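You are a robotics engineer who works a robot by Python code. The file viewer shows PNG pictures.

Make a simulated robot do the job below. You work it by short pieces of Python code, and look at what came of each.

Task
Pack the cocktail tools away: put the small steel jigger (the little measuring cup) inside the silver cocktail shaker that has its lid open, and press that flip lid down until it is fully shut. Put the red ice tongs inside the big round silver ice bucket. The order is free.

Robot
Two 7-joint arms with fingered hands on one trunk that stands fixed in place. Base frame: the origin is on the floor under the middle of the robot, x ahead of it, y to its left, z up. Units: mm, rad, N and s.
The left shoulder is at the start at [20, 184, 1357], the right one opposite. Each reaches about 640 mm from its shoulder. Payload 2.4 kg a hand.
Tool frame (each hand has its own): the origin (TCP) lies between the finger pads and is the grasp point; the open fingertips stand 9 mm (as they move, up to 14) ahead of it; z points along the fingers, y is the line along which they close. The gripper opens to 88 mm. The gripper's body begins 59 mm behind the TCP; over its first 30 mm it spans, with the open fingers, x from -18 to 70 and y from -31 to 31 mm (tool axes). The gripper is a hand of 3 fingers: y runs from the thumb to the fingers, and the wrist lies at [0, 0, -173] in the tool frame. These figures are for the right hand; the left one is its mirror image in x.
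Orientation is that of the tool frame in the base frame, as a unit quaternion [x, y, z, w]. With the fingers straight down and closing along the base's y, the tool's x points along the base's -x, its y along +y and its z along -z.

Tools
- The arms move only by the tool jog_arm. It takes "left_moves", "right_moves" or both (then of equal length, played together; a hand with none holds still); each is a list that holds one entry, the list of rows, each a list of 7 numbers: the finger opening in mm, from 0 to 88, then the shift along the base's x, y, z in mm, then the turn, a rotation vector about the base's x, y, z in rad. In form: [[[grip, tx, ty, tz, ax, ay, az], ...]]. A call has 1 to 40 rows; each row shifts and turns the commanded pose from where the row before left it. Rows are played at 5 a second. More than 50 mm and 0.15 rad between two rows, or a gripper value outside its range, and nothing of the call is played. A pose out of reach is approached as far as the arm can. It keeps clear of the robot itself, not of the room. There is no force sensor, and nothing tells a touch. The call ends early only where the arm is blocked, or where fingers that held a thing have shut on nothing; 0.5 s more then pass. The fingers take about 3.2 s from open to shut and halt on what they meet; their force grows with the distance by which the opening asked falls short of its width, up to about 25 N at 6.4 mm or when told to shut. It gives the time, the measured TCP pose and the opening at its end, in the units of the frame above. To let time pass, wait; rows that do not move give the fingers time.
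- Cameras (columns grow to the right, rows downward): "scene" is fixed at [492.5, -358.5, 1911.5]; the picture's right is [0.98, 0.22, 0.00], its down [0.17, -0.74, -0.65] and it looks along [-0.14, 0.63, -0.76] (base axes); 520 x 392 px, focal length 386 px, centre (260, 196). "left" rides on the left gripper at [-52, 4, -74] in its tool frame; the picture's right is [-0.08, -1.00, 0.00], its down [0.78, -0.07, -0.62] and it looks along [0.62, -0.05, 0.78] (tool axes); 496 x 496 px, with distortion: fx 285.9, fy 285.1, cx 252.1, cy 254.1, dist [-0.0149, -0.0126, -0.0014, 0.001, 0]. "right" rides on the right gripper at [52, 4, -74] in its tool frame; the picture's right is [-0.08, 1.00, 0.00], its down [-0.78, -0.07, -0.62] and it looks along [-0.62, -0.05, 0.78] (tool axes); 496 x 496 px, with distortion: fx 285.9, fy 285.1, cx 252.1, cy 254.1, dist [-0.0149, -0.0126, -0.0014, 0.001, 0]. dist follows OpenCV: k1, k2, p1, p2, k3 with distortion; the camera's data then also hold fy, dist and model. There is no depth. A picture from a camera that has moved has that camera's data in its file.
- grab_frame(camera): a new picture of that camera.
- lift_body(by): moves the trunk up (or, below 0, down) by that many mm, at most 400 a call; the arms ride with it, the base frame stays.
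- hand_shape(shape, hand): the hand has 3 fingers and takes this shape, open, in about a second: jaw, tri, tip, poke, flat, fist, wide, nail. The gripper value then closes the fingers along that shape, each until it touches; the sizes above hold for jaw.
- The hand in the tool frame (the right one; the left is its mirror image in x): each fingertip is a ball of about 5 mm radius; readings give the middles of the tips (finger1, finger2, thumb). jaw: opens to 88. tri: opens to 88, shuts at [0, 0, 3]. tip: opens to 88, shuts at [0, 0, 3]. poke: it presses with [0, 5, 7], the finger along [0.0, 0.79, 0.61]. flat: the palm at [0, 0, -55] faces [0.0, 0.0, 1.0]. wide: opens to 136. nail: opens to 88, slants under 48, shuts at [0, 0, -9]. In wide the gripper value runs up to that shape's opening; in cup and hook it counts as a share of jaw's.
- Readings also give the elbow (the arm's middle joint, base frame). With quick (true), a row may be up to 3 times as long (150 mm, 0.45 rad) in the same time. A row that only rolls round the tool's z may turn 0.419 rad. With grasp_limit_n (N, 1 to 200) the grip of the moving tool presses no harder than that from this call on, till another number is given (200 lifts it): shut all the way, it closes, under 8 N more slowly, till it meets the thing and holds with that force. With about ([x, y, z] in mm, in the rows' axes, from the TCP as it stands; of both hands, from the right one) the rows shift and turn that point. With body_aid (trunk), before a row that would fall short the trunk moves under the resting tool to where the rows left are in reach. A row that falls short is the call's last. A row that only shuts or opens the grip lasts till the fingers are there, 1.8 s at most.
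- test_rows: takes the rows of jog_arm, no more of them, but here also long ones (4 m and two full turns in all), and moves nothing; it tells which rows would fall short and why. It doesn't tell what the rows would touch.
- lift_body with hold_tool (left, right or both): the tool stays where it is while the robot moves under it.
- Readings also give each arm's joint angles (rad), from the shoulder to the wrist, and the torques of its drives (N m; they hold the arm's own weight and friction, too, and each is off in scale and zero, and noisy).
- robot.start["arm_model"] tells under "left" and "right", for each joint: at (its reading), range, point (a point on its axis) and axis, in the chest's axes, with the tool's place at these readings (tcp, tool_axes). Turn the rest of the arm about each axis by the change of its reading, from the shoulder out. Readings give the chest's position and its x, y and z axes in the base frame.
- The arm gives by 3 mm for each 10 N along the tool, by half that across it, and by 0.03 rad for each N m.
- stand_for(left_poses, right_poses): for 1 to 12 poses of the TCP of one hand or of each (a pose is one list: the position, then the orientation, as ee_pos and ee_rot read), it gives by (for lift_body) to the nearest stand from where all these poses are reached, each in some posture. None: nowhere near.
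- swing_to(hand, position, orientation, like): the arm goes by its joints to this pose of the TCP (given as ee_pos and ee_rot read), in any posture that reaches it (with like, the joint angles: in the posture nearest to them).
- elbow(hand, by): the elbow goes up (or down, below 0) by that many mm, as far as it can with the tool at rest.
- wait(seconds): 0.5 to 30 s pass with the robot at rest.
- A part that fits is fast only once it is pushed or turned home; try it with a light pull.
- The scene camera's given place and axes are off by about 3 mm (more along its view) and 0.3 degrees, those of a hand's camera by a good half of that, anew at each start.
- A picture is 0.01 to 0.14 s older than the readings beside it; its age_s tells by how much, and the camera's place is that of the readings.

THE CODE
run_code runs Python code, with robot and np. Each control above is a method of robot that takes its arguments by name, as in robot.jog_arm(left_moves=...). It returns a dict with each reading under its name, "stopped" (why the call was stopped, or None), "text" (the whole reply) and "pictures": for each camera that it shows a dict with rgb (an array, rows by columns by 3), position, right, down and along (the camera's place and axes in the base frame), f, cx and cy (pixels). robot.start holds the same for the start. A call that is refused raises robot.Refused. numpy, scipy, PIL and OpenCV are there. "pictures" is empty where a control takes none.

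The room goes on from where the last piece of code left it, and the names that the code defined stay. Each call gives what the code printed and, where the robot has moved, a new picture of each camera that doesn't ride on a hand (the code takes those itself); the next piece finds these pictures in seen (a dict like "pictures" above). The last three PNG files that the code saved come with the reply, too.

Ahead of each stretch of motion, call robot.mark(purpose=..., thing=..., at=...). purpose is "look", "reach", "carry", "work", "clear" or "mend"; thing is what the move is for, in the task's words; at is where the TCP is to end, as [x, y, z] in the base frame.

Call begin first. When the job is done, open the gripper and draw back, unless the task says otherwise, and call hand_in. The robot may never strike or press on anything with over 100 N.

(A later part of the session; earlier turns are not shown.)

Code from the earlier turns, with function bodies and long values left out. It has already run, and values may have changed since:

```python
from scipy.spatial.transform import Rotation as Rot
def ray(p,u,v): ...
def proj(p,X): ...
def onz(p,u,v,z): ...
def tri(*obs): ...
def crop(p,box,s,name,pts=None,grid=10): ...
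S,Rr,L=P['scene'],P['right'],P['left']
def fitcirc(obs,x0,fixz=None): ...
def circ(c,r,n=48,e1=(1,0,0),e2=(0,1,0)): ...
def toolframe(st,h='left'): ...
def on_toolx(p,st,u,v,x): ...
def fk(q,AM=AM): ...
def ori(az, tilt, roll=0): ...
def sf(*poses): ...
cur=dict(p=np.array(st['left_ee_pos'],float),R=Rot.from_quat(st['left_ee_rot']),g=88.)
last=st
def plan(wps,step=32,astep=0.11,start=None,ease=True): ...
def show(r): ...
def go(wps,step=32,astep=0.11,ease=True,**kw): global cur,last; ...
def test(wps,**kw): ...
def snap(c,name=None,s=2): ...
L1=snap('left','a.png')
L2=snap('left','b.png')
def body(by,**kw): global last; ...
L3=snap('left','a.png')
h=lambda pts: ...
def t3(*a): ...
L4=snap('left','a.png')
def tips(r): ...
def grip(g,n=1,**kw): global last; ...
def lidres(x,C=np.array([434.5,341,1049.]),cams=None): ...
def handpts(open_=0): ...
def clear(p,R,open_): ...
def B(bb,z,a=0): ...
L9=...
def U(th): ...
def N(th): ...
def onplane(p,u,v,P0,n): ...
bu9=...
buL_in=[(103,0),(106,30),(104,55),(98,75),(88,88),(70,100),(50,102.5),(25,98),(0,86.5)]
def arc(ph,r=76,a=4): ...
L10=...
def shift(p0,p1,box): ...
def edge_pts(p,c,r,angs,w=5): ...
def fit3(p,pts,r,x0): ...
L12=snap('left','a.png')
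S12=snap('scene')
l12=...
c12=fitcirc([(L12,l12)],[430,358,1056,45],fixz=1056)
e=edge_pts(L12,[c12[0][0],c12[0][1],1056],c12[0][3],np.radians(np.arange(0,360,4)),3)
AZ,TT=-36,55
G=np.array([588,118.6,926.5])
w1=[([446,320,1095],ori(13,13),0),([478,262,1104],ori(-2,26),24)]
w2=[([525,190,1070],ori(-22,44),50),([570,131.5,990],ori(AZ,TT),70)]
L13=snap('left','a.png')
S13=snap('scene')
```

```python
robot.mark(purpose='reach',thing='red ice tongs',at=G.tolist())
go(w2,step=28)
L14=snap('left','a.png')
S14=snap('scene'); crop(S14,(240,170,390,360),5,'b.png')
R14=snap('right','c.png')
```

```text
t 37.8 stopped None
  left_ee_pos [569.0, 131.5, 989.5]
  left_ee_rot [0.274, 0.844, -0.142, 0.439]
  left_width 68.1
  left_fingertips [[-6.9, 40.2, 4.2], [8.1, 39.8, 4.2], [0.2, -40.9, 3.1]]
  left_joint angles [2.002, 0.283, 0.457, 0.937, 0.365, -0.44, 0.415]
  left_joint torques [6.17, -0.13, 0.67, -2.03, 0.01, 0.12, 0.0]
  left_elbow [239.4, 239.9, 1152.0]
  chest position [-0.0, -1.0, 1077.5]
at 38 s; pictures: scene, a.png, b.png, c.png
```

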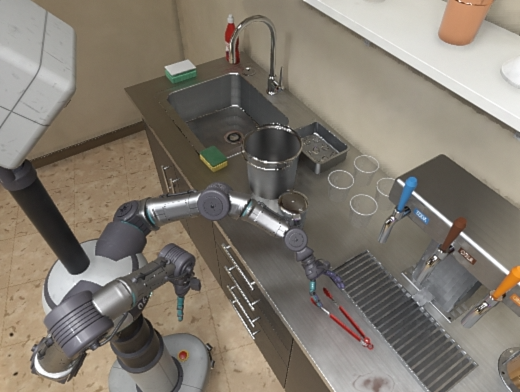

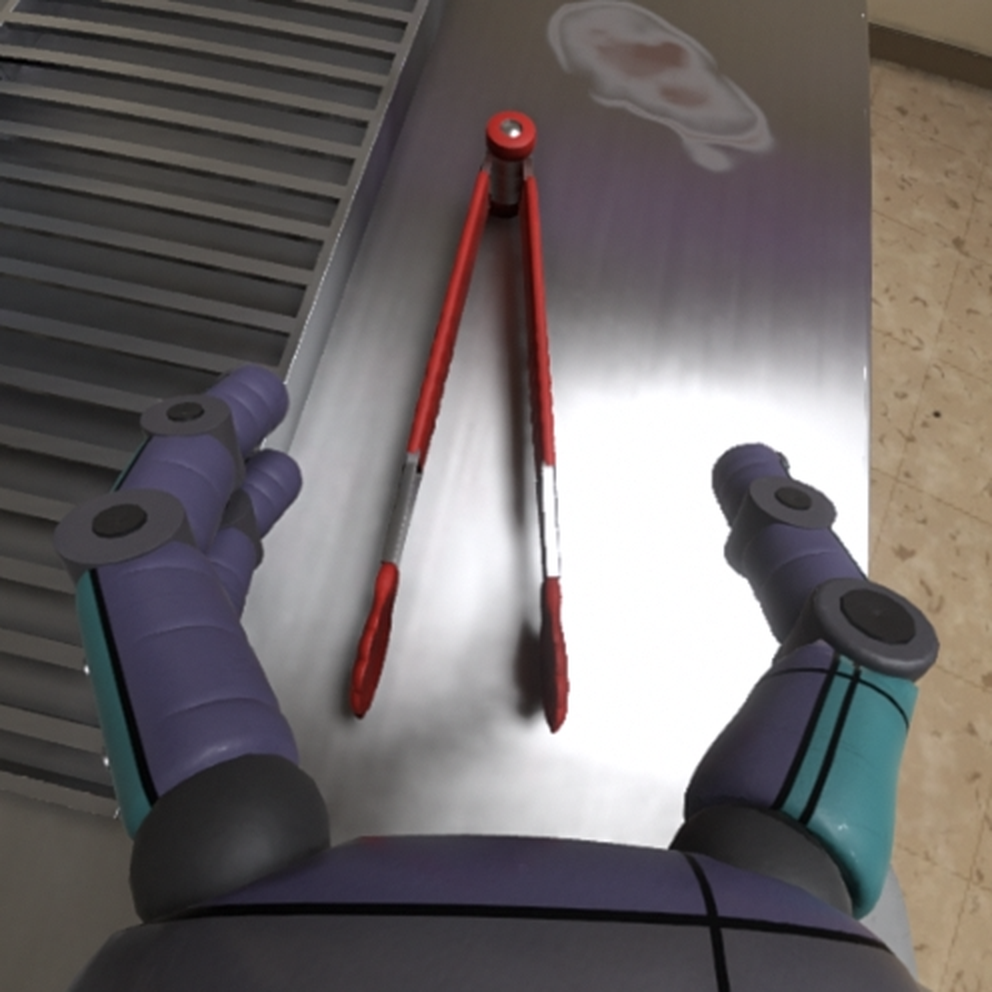

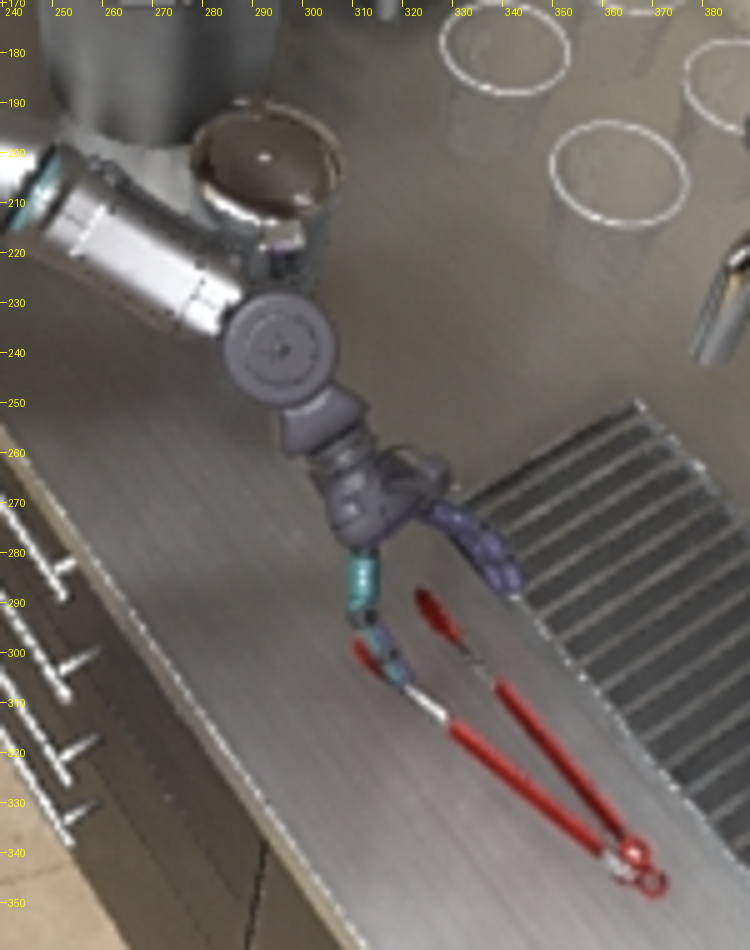

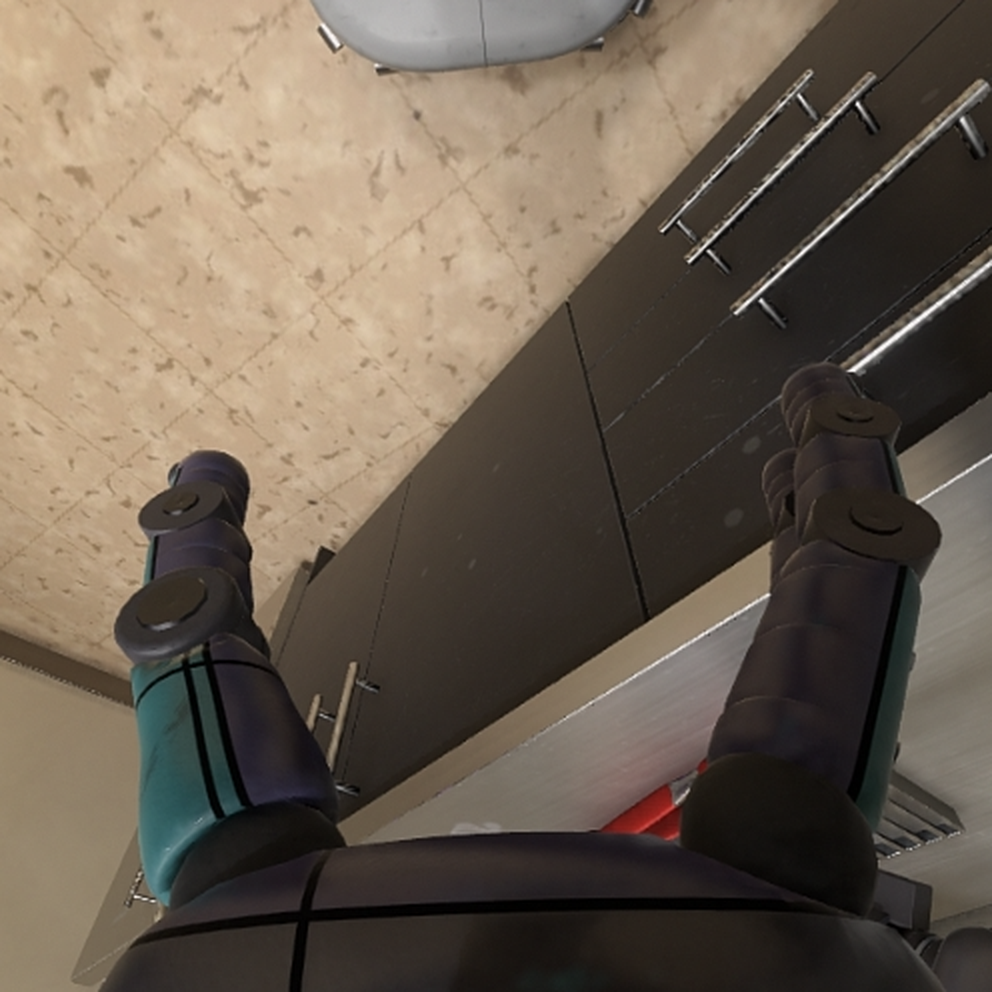

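```python
print('slA top',t3((L3,288,347),(L4,140,400),(L14,548,466)))
print('slB top',t3((L3,186,294),(L14,412,454)))
print('slB low',t3((L3,207,313),(L4,33,337),(L14,421,473)))
print('pivot',t3((L3,381,19),(L14,512,128)))
print('tipA',t3((L4,22,706),(L14,556,731),(L13,757,319)))
print('tipB',t3((L3,85,470),(L14,358,716),(L13,682,247)))
print('stain',t3((L3,622,124),(L14,717,170),(L4,695,28)))
print('tray',t3((L13,561,219),(L1,430,203),(L2,283,452)),[onz(L14,u/2,v/2,925).round() for u,v in [(285,385),(420,10)]])
crop(S14,(268,182,318,232),16,'a.png')
```

```text
slA top (array([578.5, 103.1, 932.9]), [0.3, 0.4, 0.3])
slB top (array([601.4, 132.2, 932.2]), [0.4, 0.4])
slB low (array([599.8, 131.4, 918.9]), [0.4, 0.3, 0.1])
pivot (array([674.3,  52.8, 942. ]), [0.0, 0.0])
tipA (array([522.4, 141.6, 928.9]), [0.8, 2.4, 1.9])
tipB (array([552. , 179. , 924.5]), [1.1, 1.3, 0.6])
stain (array([650.6, -31. , 907.6]), [0.7, 0.8, 0.3])
tray (array([597.6, 230.1, 816.2]), [12.2, 10.9, 12.1]) [array([641., 151., 925.]), array([757.,  38., 925.])]
at 38 s; pictures: a.png
```

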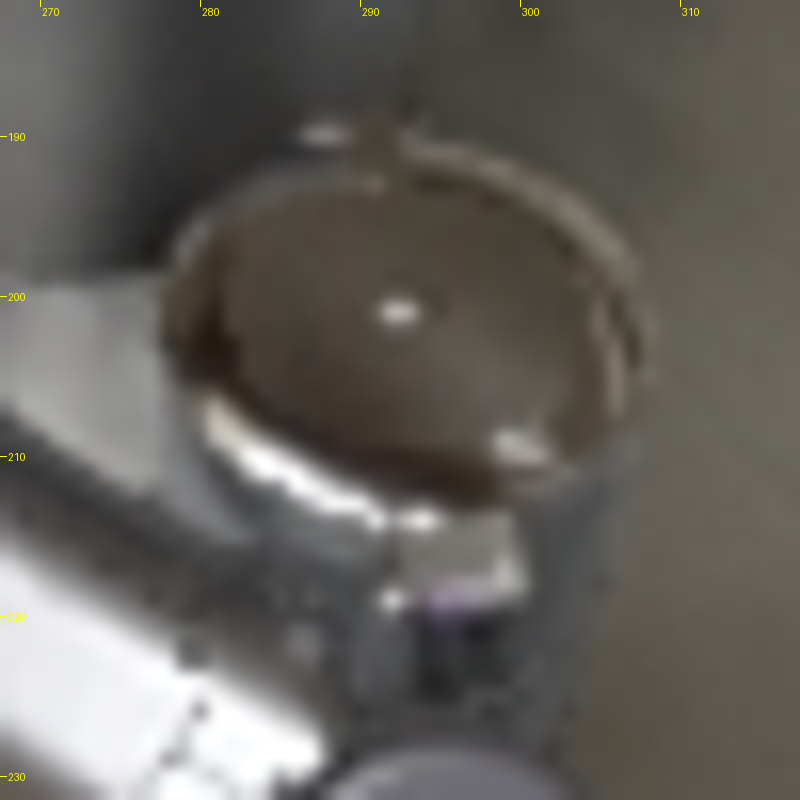

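```python
G=np.array([591,116.8,928.3])
go([([584,121.8,952],ori(AZ,TT+.5),62),(G,ori(AZ,TT+1),60)],step=20)
print(tips(last))
L15=snap('left','a.png')
```

```text
t 39.1 stopped None
  left_ee_pos [588.8, 117.5, 928.8]
  left_ee_rot [0.274, 0.839, -0.147, 0.447]
  left_width 56.1
  left_fingertips [[-8.5, 35.6, 3.0], [8.8, 35.1, 3.0], [-0.2, -36.0, 3.1]]
  left_joint angles [1.691, 0.185, 0.541, 0.574, 0.389, -0.496, 0.344]
  left_joint torques [6.32, 0.64, 0.7, -2.06, 0.04, 0.18, -0.03]
  left_elbow [258.5, 215.9, 1085.2]
  chest position [0.1, -1.1, 1077.5]
[[615.7 142.  934.1]
 [607.6 147.2 919.8]
 [569.7  86.9 927.3]]
at 39 s; pictures: scene, a.png
```

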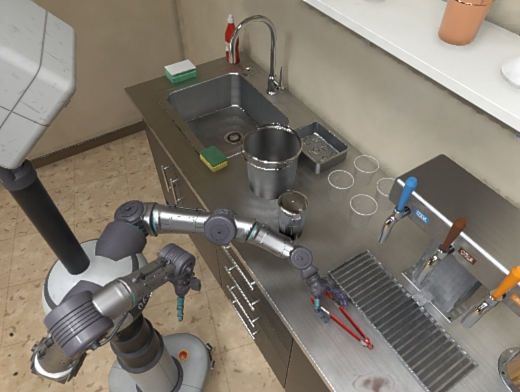

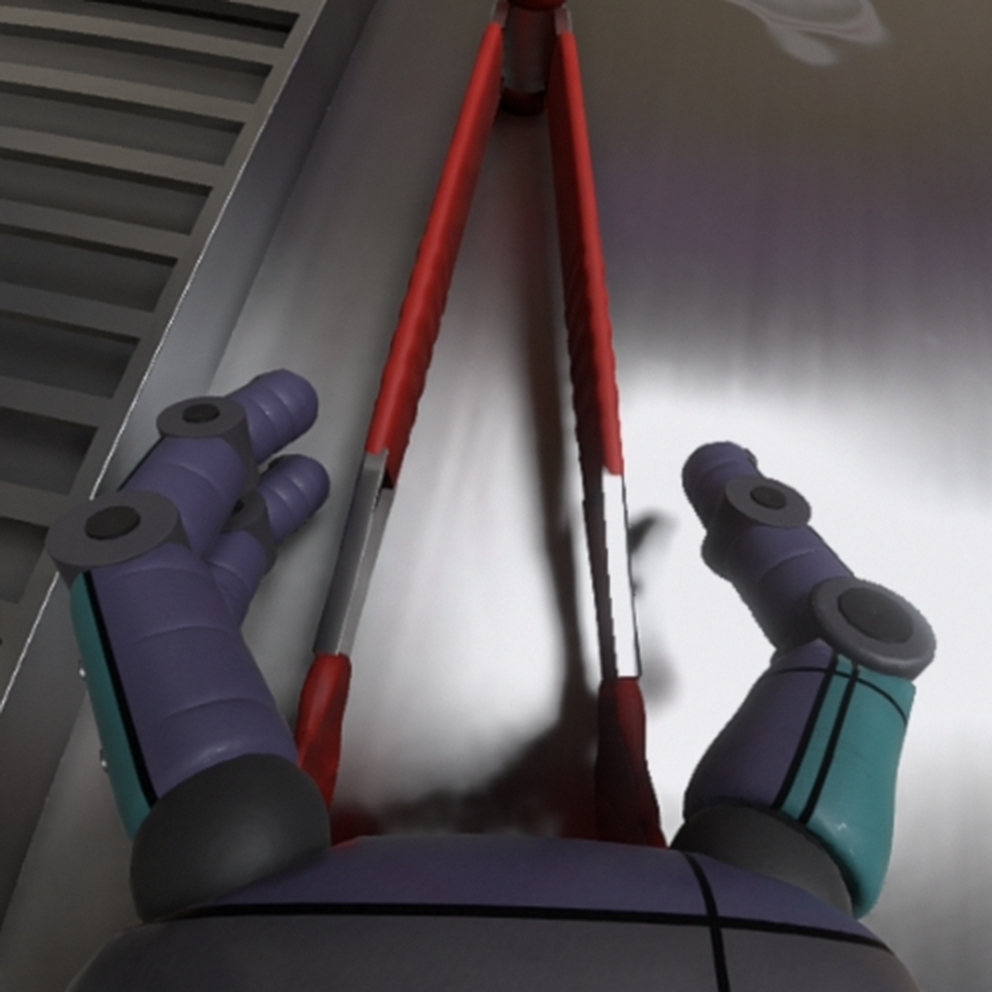

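```python
r=robot.jog_arm(left_moves=[[[52,0.6,0.4,-1.7,0,0,0],[0,0,0,0,0,0,0]]],grasp_limit_n=14); last=r
cur['p']=cur['p']+[0.6,0.4,-1.7];cur['g']=0;show(r);print(tips(last))
L16=snap('left','a.png')
```

```text
t 42.1 stopped None
  left_ee_pos [589.6, 118.3, 925.8]
  left_ee_rot [0.274, 0.839, -0.147, 0.447]
  left_width 13.4
  left_fingertips [[-7.9, 10.7, 3.2], [8.2, 13.1, 1.7], [0.0, -7.9, 0.8]]
  left_joint angles [1.679, 0.18, 0.541, 0.555, 0.389, -0.503, 0.346]
  left_joint torques [6.72, 0.4, 0.65, -2.33, 0.09, 0.14, -0.02]
  left_elbow [260.8, 215.3, 1081.0]
  chest position [0.2, -1.0, 1077.5]
[[601.6 122.8 930.6]
 [594.8 130.7 918. ]
 [585.5 111.5 925.4]]
at 42 s; pictures: scene, a.png
```

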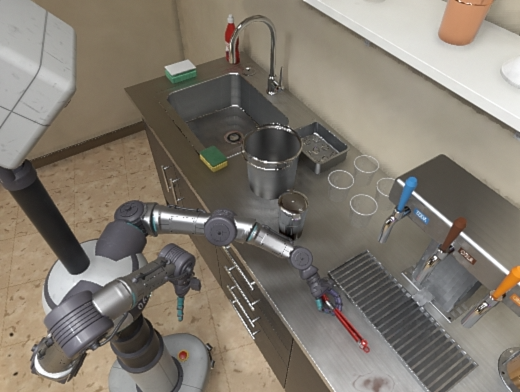

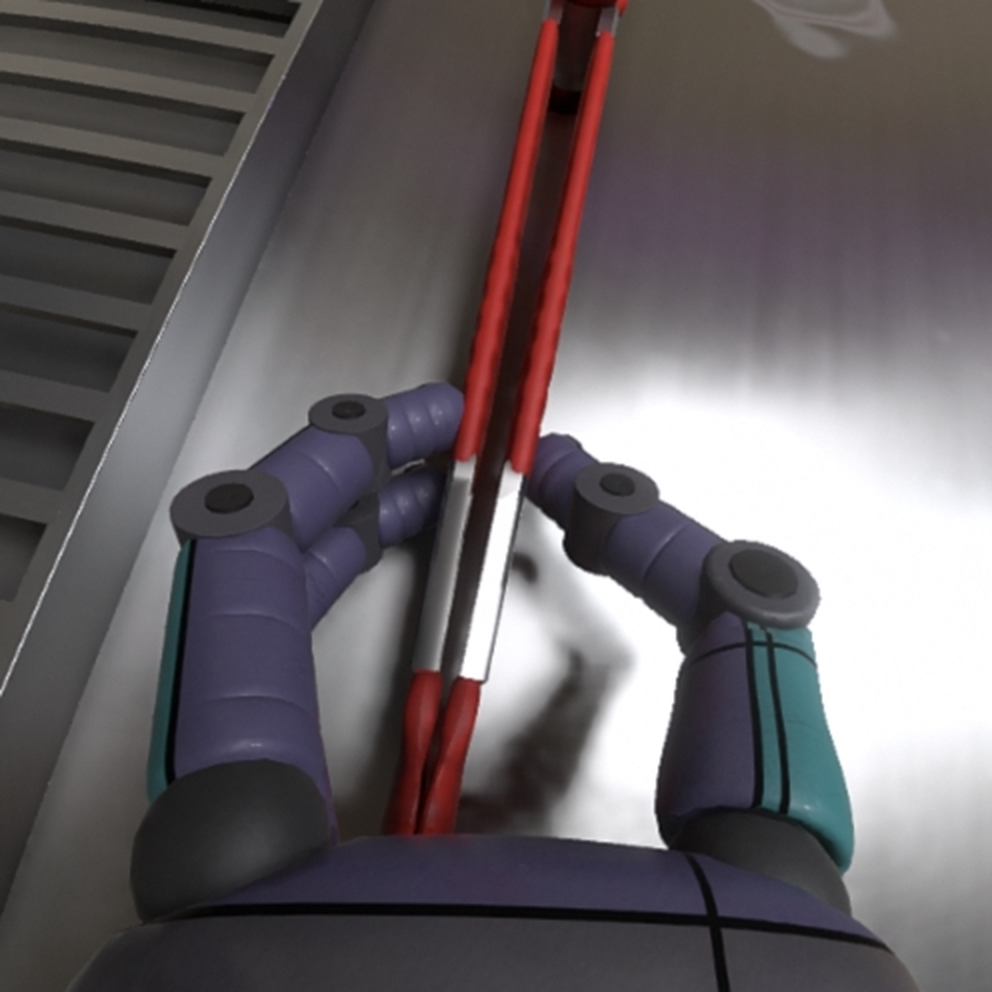

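```python
robot.mark(purpose='carry',thing='red ice tongs into the ice bucket',at=[312,535,1025])
go([([584,123,962],cur['R'],0)],step=14)
L17=snap('left','a.png')
S17=snap('scene'); crop(S17,(280,240,390,360),8,'b.png')
```

```text
t 43.3 stopped None
  left_ee_pos [581.5, 123.1, 961.4]
  left_ee_rot [0.272, 0.84, -0.145, 0.447]
  left_width 11.4
  left_fingertips [[-7.7, 9.9, 2.8], [7.5, 12.3, 1.7], [0.3, -6.9, 2.2]]
  left_joint angles [1.847, 0.241, 0.51, 0.761, 0.379, -0.461, 0.372]
  left_joint torques [6.6, 0.05, 0.84, -2.69, 0.1, 0.1, 0.02]
  left_elbow [253.3, 229.2, 1120.6]
  chest position [0.2, -1.0, 1077.5]
at 43 s; pictures: scene, a.png, b.png
```

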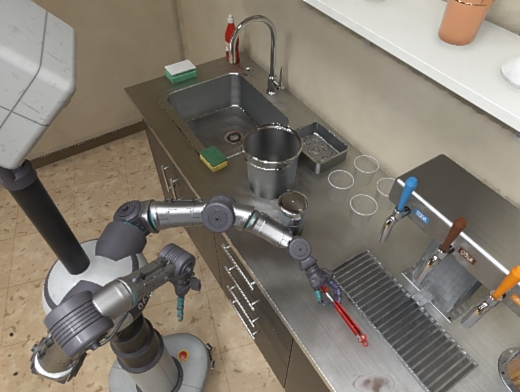

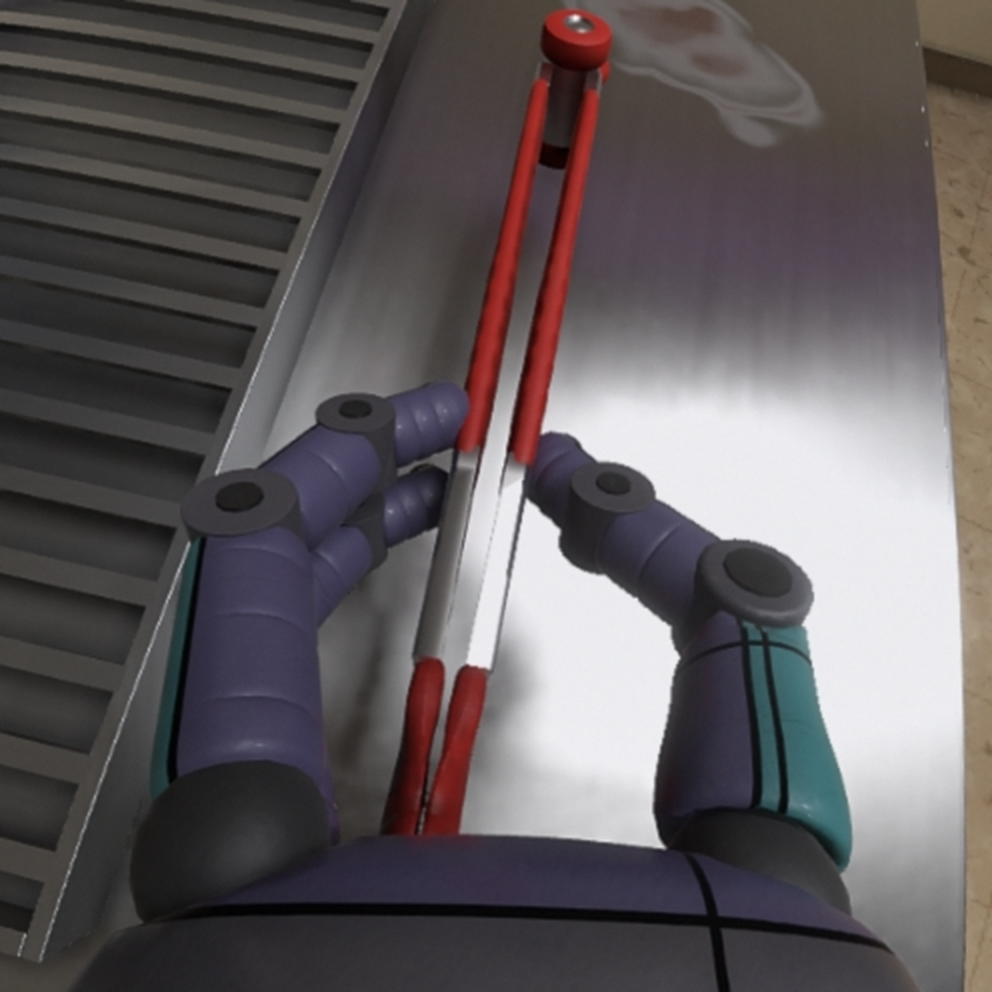

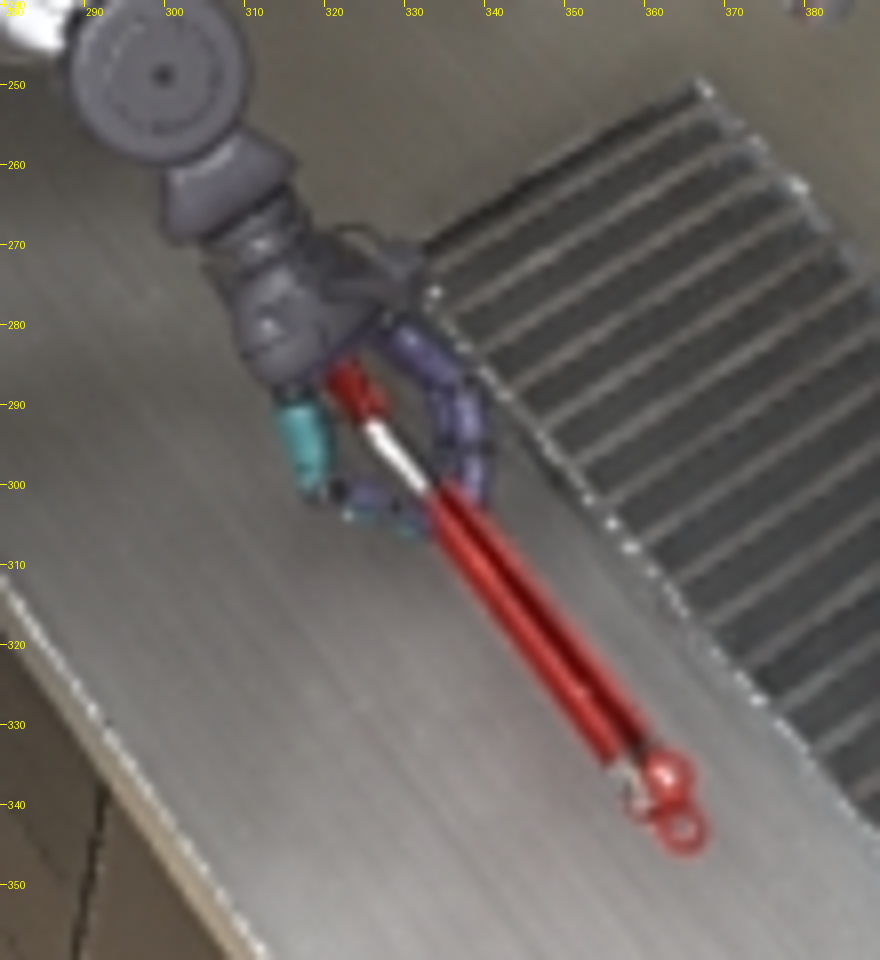

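```python
t,R=toolframe(last)
def tongs_in_hand(p,r,uv):
    t,R=toolframe(r);o,d=ray(p,*uv);o=R.T@(o-t);d=R.T@d
    g=np.array([0,2,2.5]);Lp=np.hypot(103.5,16.5)
    bq=(o-g)@d;s=-bq+np.sqrt(bq*bq-((o-g)@(o-g)-Lp**2));q=o+s*d-g
    ang=np.degrees(np.arctan2(-q[0],q[2])-np.arctan2(16.5,103.5));return q.round(1),round(ang,1)
print(tongs_in_hand(L17,last,(289.5,11)))
print('pivot',tri((L17,289.5,11),(S17,362.8,336.5)))
print('tap1',t3((L2,50,277),(S,765,483)),'tap2',t3((L2,203,72),(S,834,560)))
print('blue top',[onz(S,411,180,z).round() for z in (1200,1250,1300)])
print('bucket',fitcirc([(L9,bu9),(L,buL_in),(L10,h([(0,445),(35,510),(65,580),(83,660),(80,740),(50,820),(5,870)]))],[325,558,1084,86]))
print('faucet',[onz(S,238,27,z).round() for z in (1100,1150,1200)],onz(S,273,93,909).round())
```

```text
(array([-60.9, -13.8,  84.1]), np.float64(26.9))
pivot (array([663.3,  47. , 959.8]), [1.5, 1.5])
tap1 (array([ 672.9,  242. , 1100.3]), [1.1, 1.1]) tap2 (array([ 748.6,  139.9, 1118.4]), [2.5, 2.5])
blue top [array([ 717.,  371., 1200.]), array([ 702.,  320., 1250.]), array([ 686.,  268., 1300.])]
bucket (array([ 326.5,  550.3, 1096.5,   84.9]), array([-0.7,  0.1,  0.1,  0.5, -0. , -1. , -1.4, -1.8, -1.9,  0.4,  2.4,
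        2.9, -1. , -1.7, -1.3, -0.1, -0.3,  0. , -1.1, -1.7, -1.6,  1.1,
        0.6,  1.1,  1.9,  2.1,  1.9,  0.7]))
faucet [array([  29., 1258., 1100.]), array([  57., 1158., 1150.]), array([  86., 1059., 1200.])] [ 228. 1077.  909.]
at 43 s; pictures: none, as the robot has not moved
```

```python
body(200)
L18=snap('left','a.png')
Bc=np.array([327,553.]);AB=54;fb=np.array([np.cos(np.radians(50)),np.sin(np.radians(50))])
hov=np.r_[Bc-fb*22,1215]
w=[([515,235,1215],ori(-14,33),0),([415,400,1228],ori(22,18),0),(hov+[10,-12,6],ori(AB-3,13),0),(hov-[0,0,45],ori(AB,13),0)]
test(w+[(hov-[0,0,205],ori(AB,13),0)],step=30)
```

```text
t 46.3 stopped None
  left_ee_pos [581.0, 122.5, 1161.6]
  left_ee_rot [0.273, 0.84, -0.145, 0.446]
  left_width 11.2
  left_fingertips [[-7.7, 9.9, 2.8], [7.5, 12.3, 1.7], [0.3, -6.9, 2.2]]
  left_joint angles [1.841, 0.246, 0.527, 0.759, 0.351, -0.459, 0.384]
  left_joint torques [6.78, 0.24, 1.2, -2.55, 0.1, 0.19, -0.01]
  left_elbow [251.8, 231.0, 1320.3]
  chest position [1.2, -0.5, 1277.2]
 right [224.9, 17.4, 1232.4]
25 every row is in reach
left fingertips at the last pose, as now bent (base frame): [[308.0, 549.0, 1009.0], [297.0, 538.0, 1006.0], [317.0, 533.0, 1008.0]]
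at 46 s; pictures: scene, a.png
```

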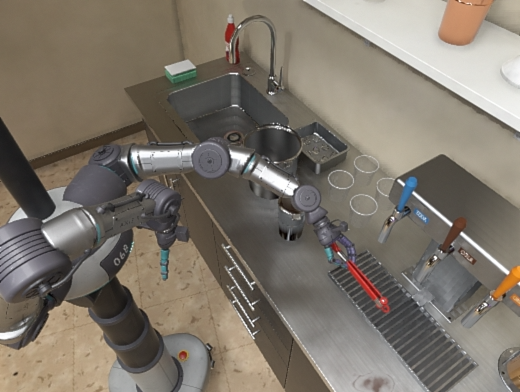

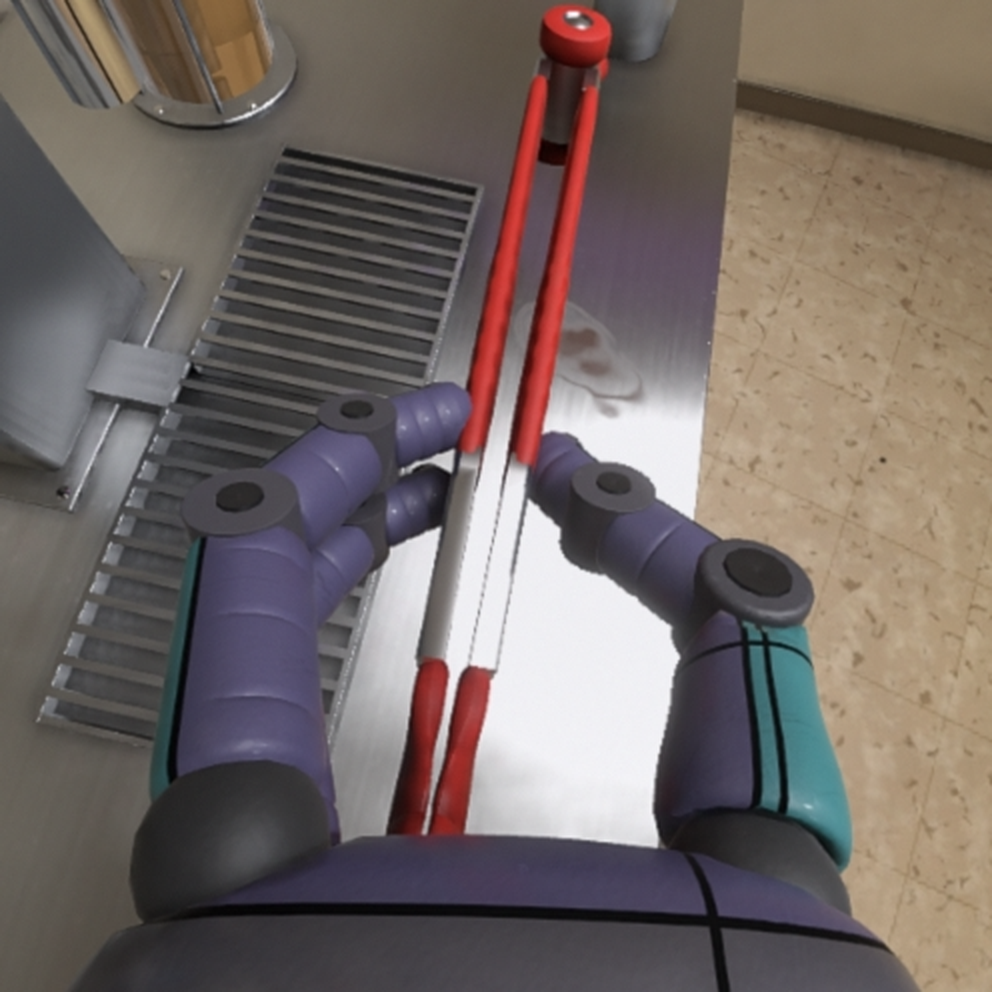

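```python
a_=np.radians(27.3);dT=np.array([-np.sin(a_),-0.132,np.cos(a_)]);dT/=np.linalg.norm(dT);gT=np.array([0,2,2.5])
AB=57;fb=np.array([np.cos(np.radians(46)),np.sin(np.radians(46))]);hov=np.r_[Bc-fb*22,1205]
w=[([510,225,1215],ori(-17,32),0),([412,400,1230],ori(22,18),0),(hov+[10,-12,18],ori(AB-3,13),0),(hov,ori(AB,13),0)]
rows,_=plan(w,step=28,astep=0.1);p_,R_=cur['p'].copy(),cur['R'];dm=[]
for r_ in rows:
    p_=p_+r_[1:4];R_=Rot.from_rotvec(r_[4:])*R_;ring=p_+R_.apply(gT+dT*124);dm.append(np.hypot(ring[0]-673,ring[1]-245));print(ring.round(),round(dm[-1]),round(np.linalg.norm(ring[:2]-Bc)))
t=robot.test_rows(left_moves=[rows])['text'];print(t)
if t.startswith('every row') and min(dm)>60:
    go(w,step=28,astep=0.1)
    L19=snap('left','a.png')
    S19=snap('scene'); crop(S19,(220,60,340,255),5,'b.png')
```

```text
[ 671.   50. 1148.] 195 610
[ 661.   73. 1151.] 172 585
[ 649.   98. 1154.] 149 558
[ 637.  123. 1155.] 127 530
[ 624.  150. 1154.] 107 501
[ 610.  177. 1151.] 93 470
[ 598.  207. 1150.] 84 439
[ 586.  238. 1150.] 88 407
[ 573.  270. 1149.] 103 375
[ 559.  303. 1148.] 128 341
[ 544.  336. 1147.] 157 307
[ 528.  368. 1145.] 190 273
[ 511.  400. 1143.] 224 240
[ 493.  430. 1141.] 258 207
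[ 475.  459. 1139.] 292 175
[ 454.  489. 1137.] 328 143
[ 434.  518. 1135.] 363 112
[ 412.  545. 1132.] 397 86
[ 392.  569. 1129.] 429 67
[ 374.  589. 1121.] 455 59
[ 367.  597. 1109.] 466 59
every row is in reach
left fingertips at the last pose, as now bent (base frame): [[306.0, 550.0, 1204.0], [296.0, 538.0, 1201.0], [316.0, 534.0, 1203.0]]
t 50.9 stopped None
  left_ee_pos [309.8, 538.6, 1203.6]
  left_ee_rot [-0.475, 0.873, 0.055, 0.098]
  left_width 10.9
  left_fingertips [[-7.7, 9.9, 2.8], [7.5, 12.3, 1.7], [0.6, -7.9, 2.2]]
  left_joint angles [2.402, 0.534, -0.834, 1.004, 0.26, -1.063, 1.562]
  left_joint torques [4.0, -3.74, -0.81, -2.8, -0.11, 0.23, -0.04]
  left_elbow [165.0, 323.8, 1410.0]
  chest position [1.0, -0.2, 1277.2]
at 51 s; pictures: scene, a.png, b.png
```

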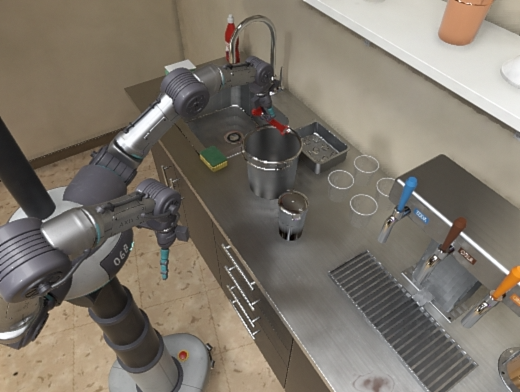

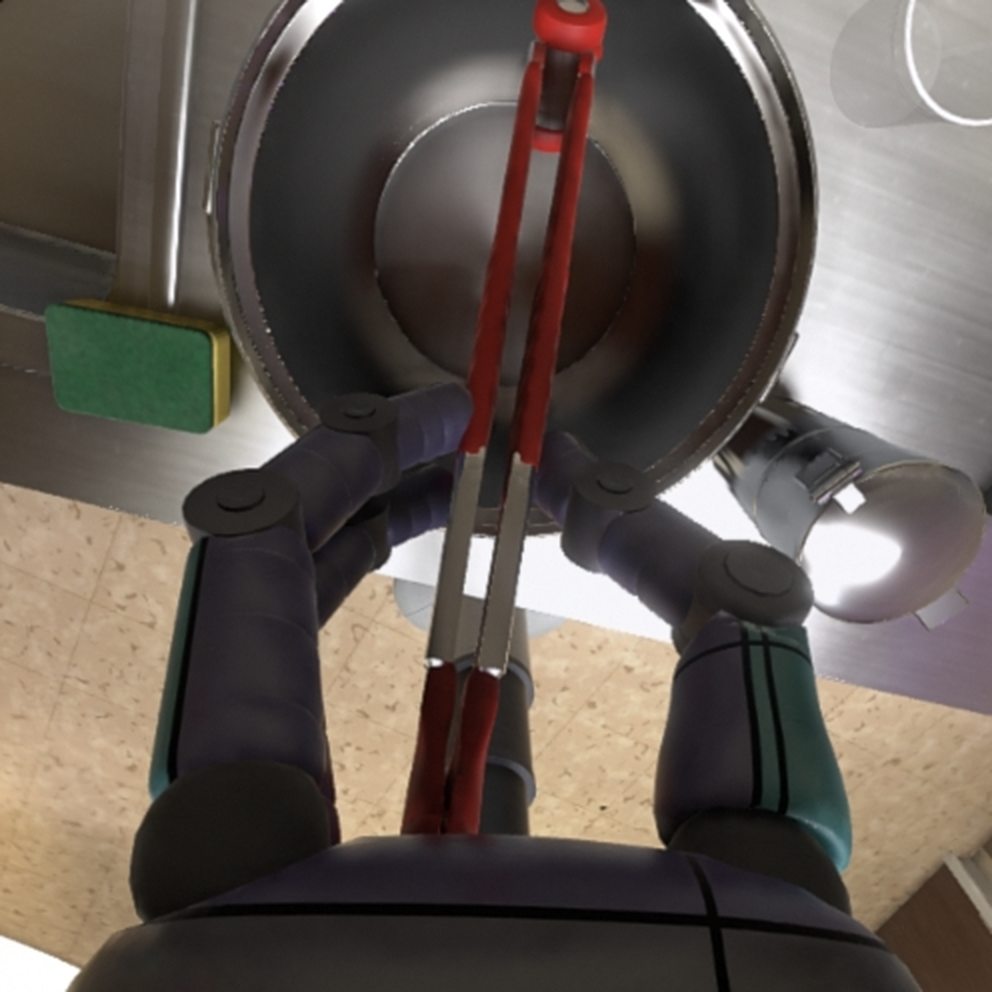

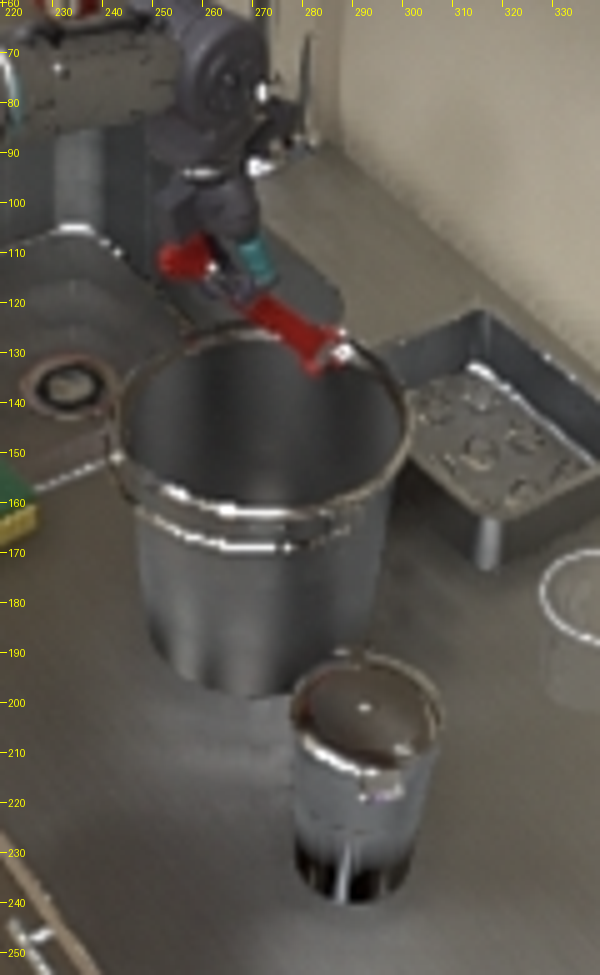

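```python
bb19=h([(374,245),(385,185),(420,135),(470,106),(510,102),(600,145),(628,195),(636,250),(622,310),(580,362),(430,363),(390,310)])
bb9=h([(172,540),(182,480),(220,438),(280,417),(340,421),(185,600),(207,635)])
bbL=[(38,0),(41,15),(47,30),(57,45),(70,60),(85,68),(98,72)]
print('bottom',fitcirc([(L19,bb19),(L9,bb9),(L,bbL)],[325,558,914,70]))
print('bottom',fitcirc([(L19,bb19),(L9,bb9)],[325,558,914,70]))
br19=h([(302,0),(265,100),(248,200),(258,300),(300,395),(715,0),(760,90),(778,200),(768,290),(730,380),(660,460)])
print('rim',fitcirc([(L19,br19),(L9,bu9)],[325,558,1090,85]))
print(tongs_in_hand(L19,last,(286.5,2.5)))
```

```text
bottom (array([326. , 555.4, 919.6,  77.3]), array([ 1.2,  0.9,  0.1, -0.5, -1.4, -1.6, -1.8, -1.2,  0. ,  1.1,  2.9,
        1.1, -1.4,  2.6,  2.5,  0.6,  0.9, -1.7, -0.5,  1. ,  0.6,  0.2,
       -1. ,  0.4, -2.1, -2.9]))
bottom (array([325.2, 555.2, 916.6,  78.4]), array([ 0. ,  0.1, -0.5, -0.7, -1.4, -1.3, -1.4, -1. , -0. ,  0.6,  1.6,
       -0.3, -1. ,  3.2,  2.9,  0.8,  0.7, -1.6, -0.7]))
rim (array([ 323.7,  555.9, 1090.4,   87.1]), array([ 3.7, -1.6, -3.4, -3.6, -3. ,  2.4, -0.3, -2.4, -3. , -3.1, -2. ,
       -1.3, -0. ,  0.5,  1.5,  1.6,  1.2,  1.9,  1.6,  1.4,  1.6,  3.1,
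        3.2]))
(array([-61. , -11.3,  84.4]), np.float64(26.8))
at 51 s; pictures: none, as the robot has not moved
```

```python
go([([313,541,1100],ori(AB,13),0),([315,543.5,1035],ori(AB,14),0),([315,543.5,1014],ori(AB,14.5),0)],step=22)
L20=snap('left','a.png')
S20=snap('scene'); crop(S20,(220,60,340,255),5,'b.png')
```

```text
t 53.3 stopped None
  left_ee_pos [312.7, 544.8, 1013.4]
  left_ee_rot [-0.474, 0.872, 0.06, 0.11]
  left_width 10.9
  left_fingertips [[-7.7, 9.9, 2.8], [7.5, 12.3, 1.7], [0.6, -7.9, 2.2]]
  left_joint angles [1.873, 0.728, -0.478, 0.969, 0.375, -0.613, 1.501]
  left_joint torques [4.31, -1.52, -0.75, -2.34, -0.04, 0.13, -0.01]
  left_elbow [189.5, 350.8, 1305.9]
  chest position [1.0, -0.2, 1277.2]
at 53 s; pictures: scene, a.png, b.png
```

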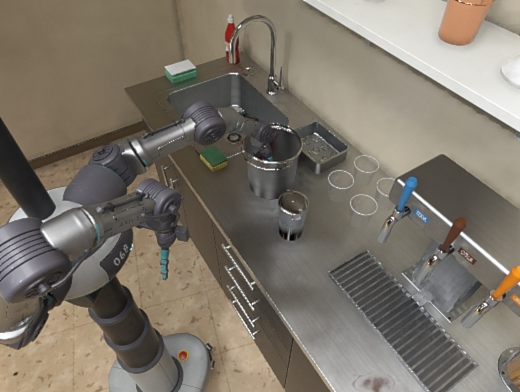

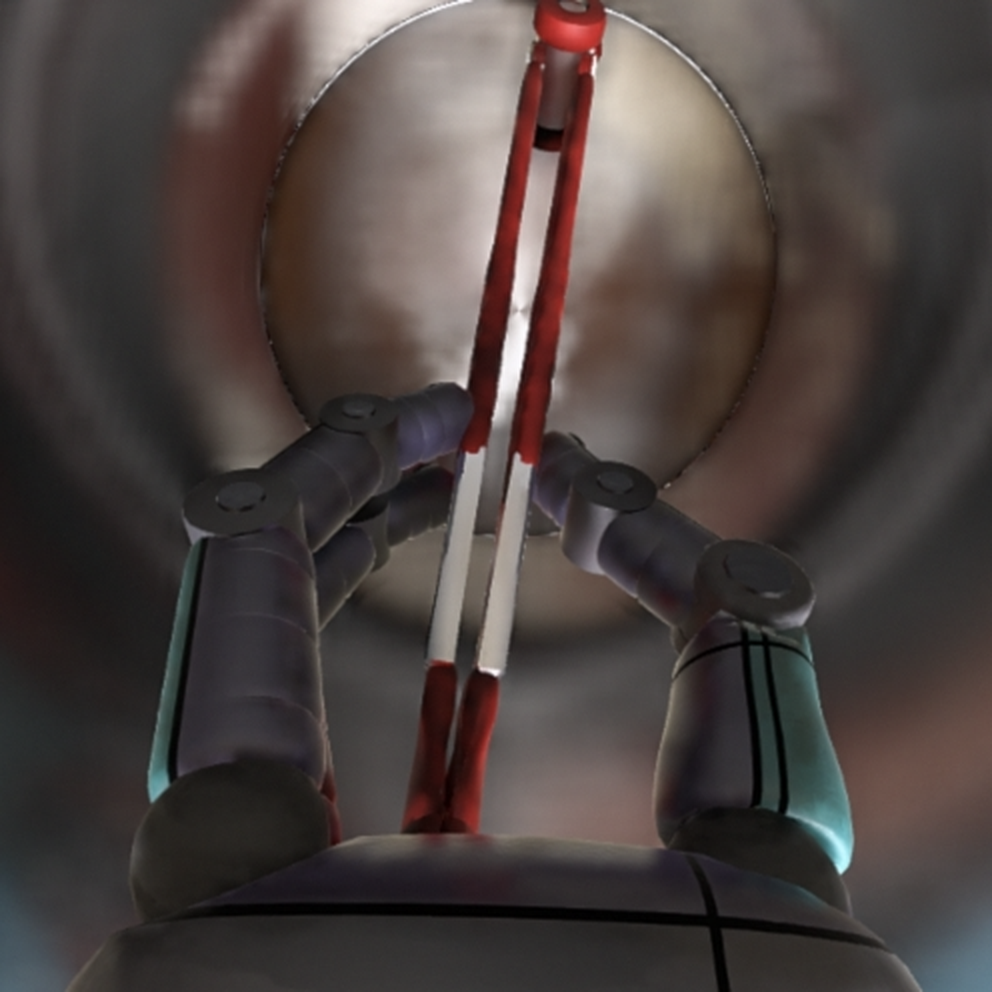

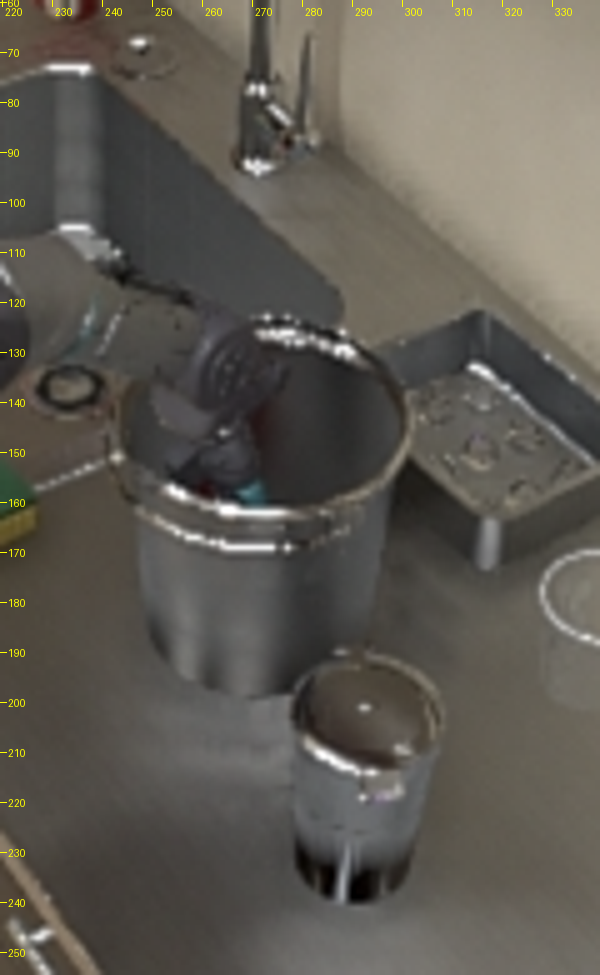

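```python
bb20=h([(261,270),(275,180),(315,100),(380,35),(460,1),(640,22),(720,90),(765,185),(777,270),(757,370),(700,455),(500,534),(290,405)])
print('bottom',fitcirc([(L19,bb19),(L20,bb20)],[325,558,914,77]))
t,R=toolframe(last);a_=np.radians(26.8);dT=np.array([-np.sin(a_),-0.11,np.cos(a_)]);dT/=np.linalg.norm(dT)
print('ring end',(t+R@(gT+dT*124)).round(1),'tips',(t+R@(gT-dT*69)).round(1))
```

```text
bottom (array([325. , 554.1, 912.6,  79. ]), array([ 0.7,  1. ,  0.7,  0.5, -0.3, -0.6, -1.1, -1.1, -0.4, -0. ,  1.4,
       -0.1, -1.1, -1.1, -0.8, -0.2, -0.4,  0.5,  0.8,  0.4,  1. ,  1.3,
        0.2, -1.8,  0.7]))
ring end [366.9 607.2 918.2] tips [ 280.5  512.6 1062.6]
at 53 s; pictures: none, as the robot has not moved
```

```python
r=robot.jog_arm(left_moves=[[[0,0,0,-3.5,0,0,0]]]);cur['p']=cur['p']+[0,0,-3.5]
robot.mark(purpose='clear',thing='red ice tongs',at=[300,500,1200])
grip(60,n=1)
L21=snap('left','a.png')
```

```text
t 56.0 stopped None
  left_ee_pos [313.0, 543.7, 1010.7]
  left_ee_rot [-0.474, 0.872, 0.061, 0.111]
  left_width 63.2
  left_fingertips [[-8.6, 36.0, 3.0], [7.9, 36.0, 3.5], [0.2, -35.9, 3.3]]
  left_joint angles [1.861, 0.731, -0.469, 0.965, 0.377, -0.607, 1.499]
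  left_joint torques [3.68, -1.37, -0.69, -2.2, -0.06, 0.06, -0.01]
  left_elbow [190.6, 352.4, 1304.0]
  chest position [0.9, -0.4, 1277.2]
at 56 s; pictures: scene, a.png
```

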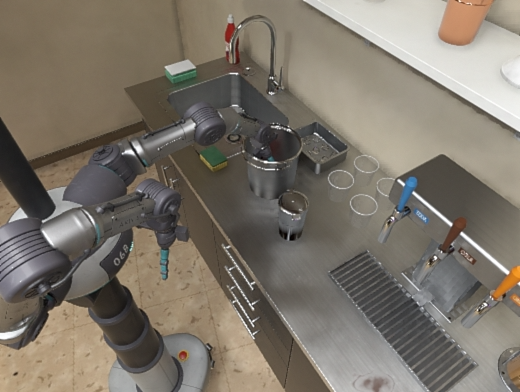

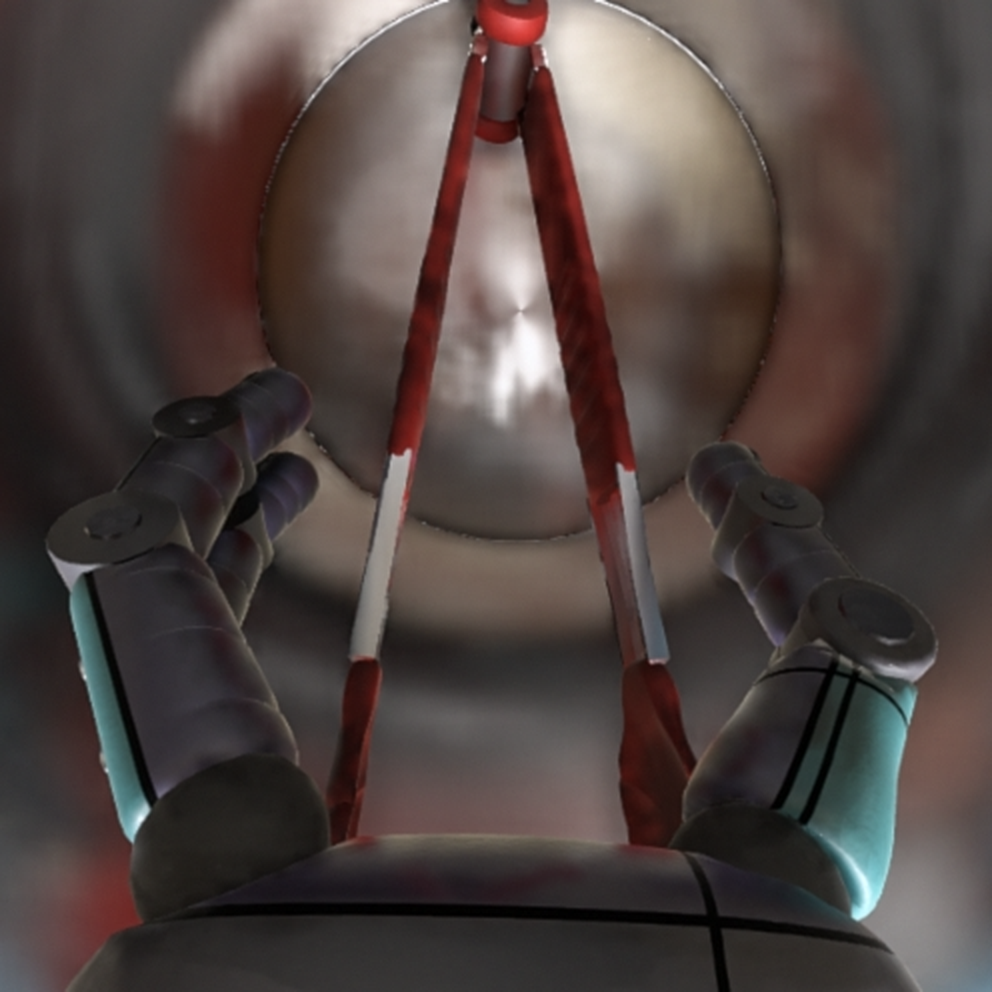

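```python
w=[([318,546,1080],ori(AB,14.5),64),([315,541,1150],ori(AB,14),76),([290,490,1220],ori(50,14),88)]
rows,_=plan(w,step=30);t=robot.test_rows(left_moves=[rows])['text'];print(t)
if t.startswith('every row'):
    go(w,step=30)
    L22=snap('left','a.png')
    S22=snap('scene','b.png')
```

```text
every row is in reach
left fingertips at the last pose, as now bent (base frame): [[266.0, 520.0, 1219.0], [256.0, 508.0, 1214.0], [316.0, 468.0, 1217.0]]
t 58.3 stopped None
  left_ee_pos [287.9, 491.3, 1219.4]
  left_ee_rot [-0.422, 0.898, 0.052, 0.11]
  left_width 87.9
  left_fingertips [[-8.5, 48.3, 3.8], [8.7, 48.9, 4.1], [-0.3, -49.5, 3.2]]
  left_joint angles [2.63, 0.349, -0.871, 1.438, 0.243, -0.883, 1.431]
  left_joint torques [2.51, -2.87, -0.54, -2.62, -0.05, 0.01, 0.01]
  left_elbow [140.6, 286.7, 1460.6]
  chest position [1.0, -0.3, 1277.2]
at 58 s; pictures: scene, a.png, b.png
```

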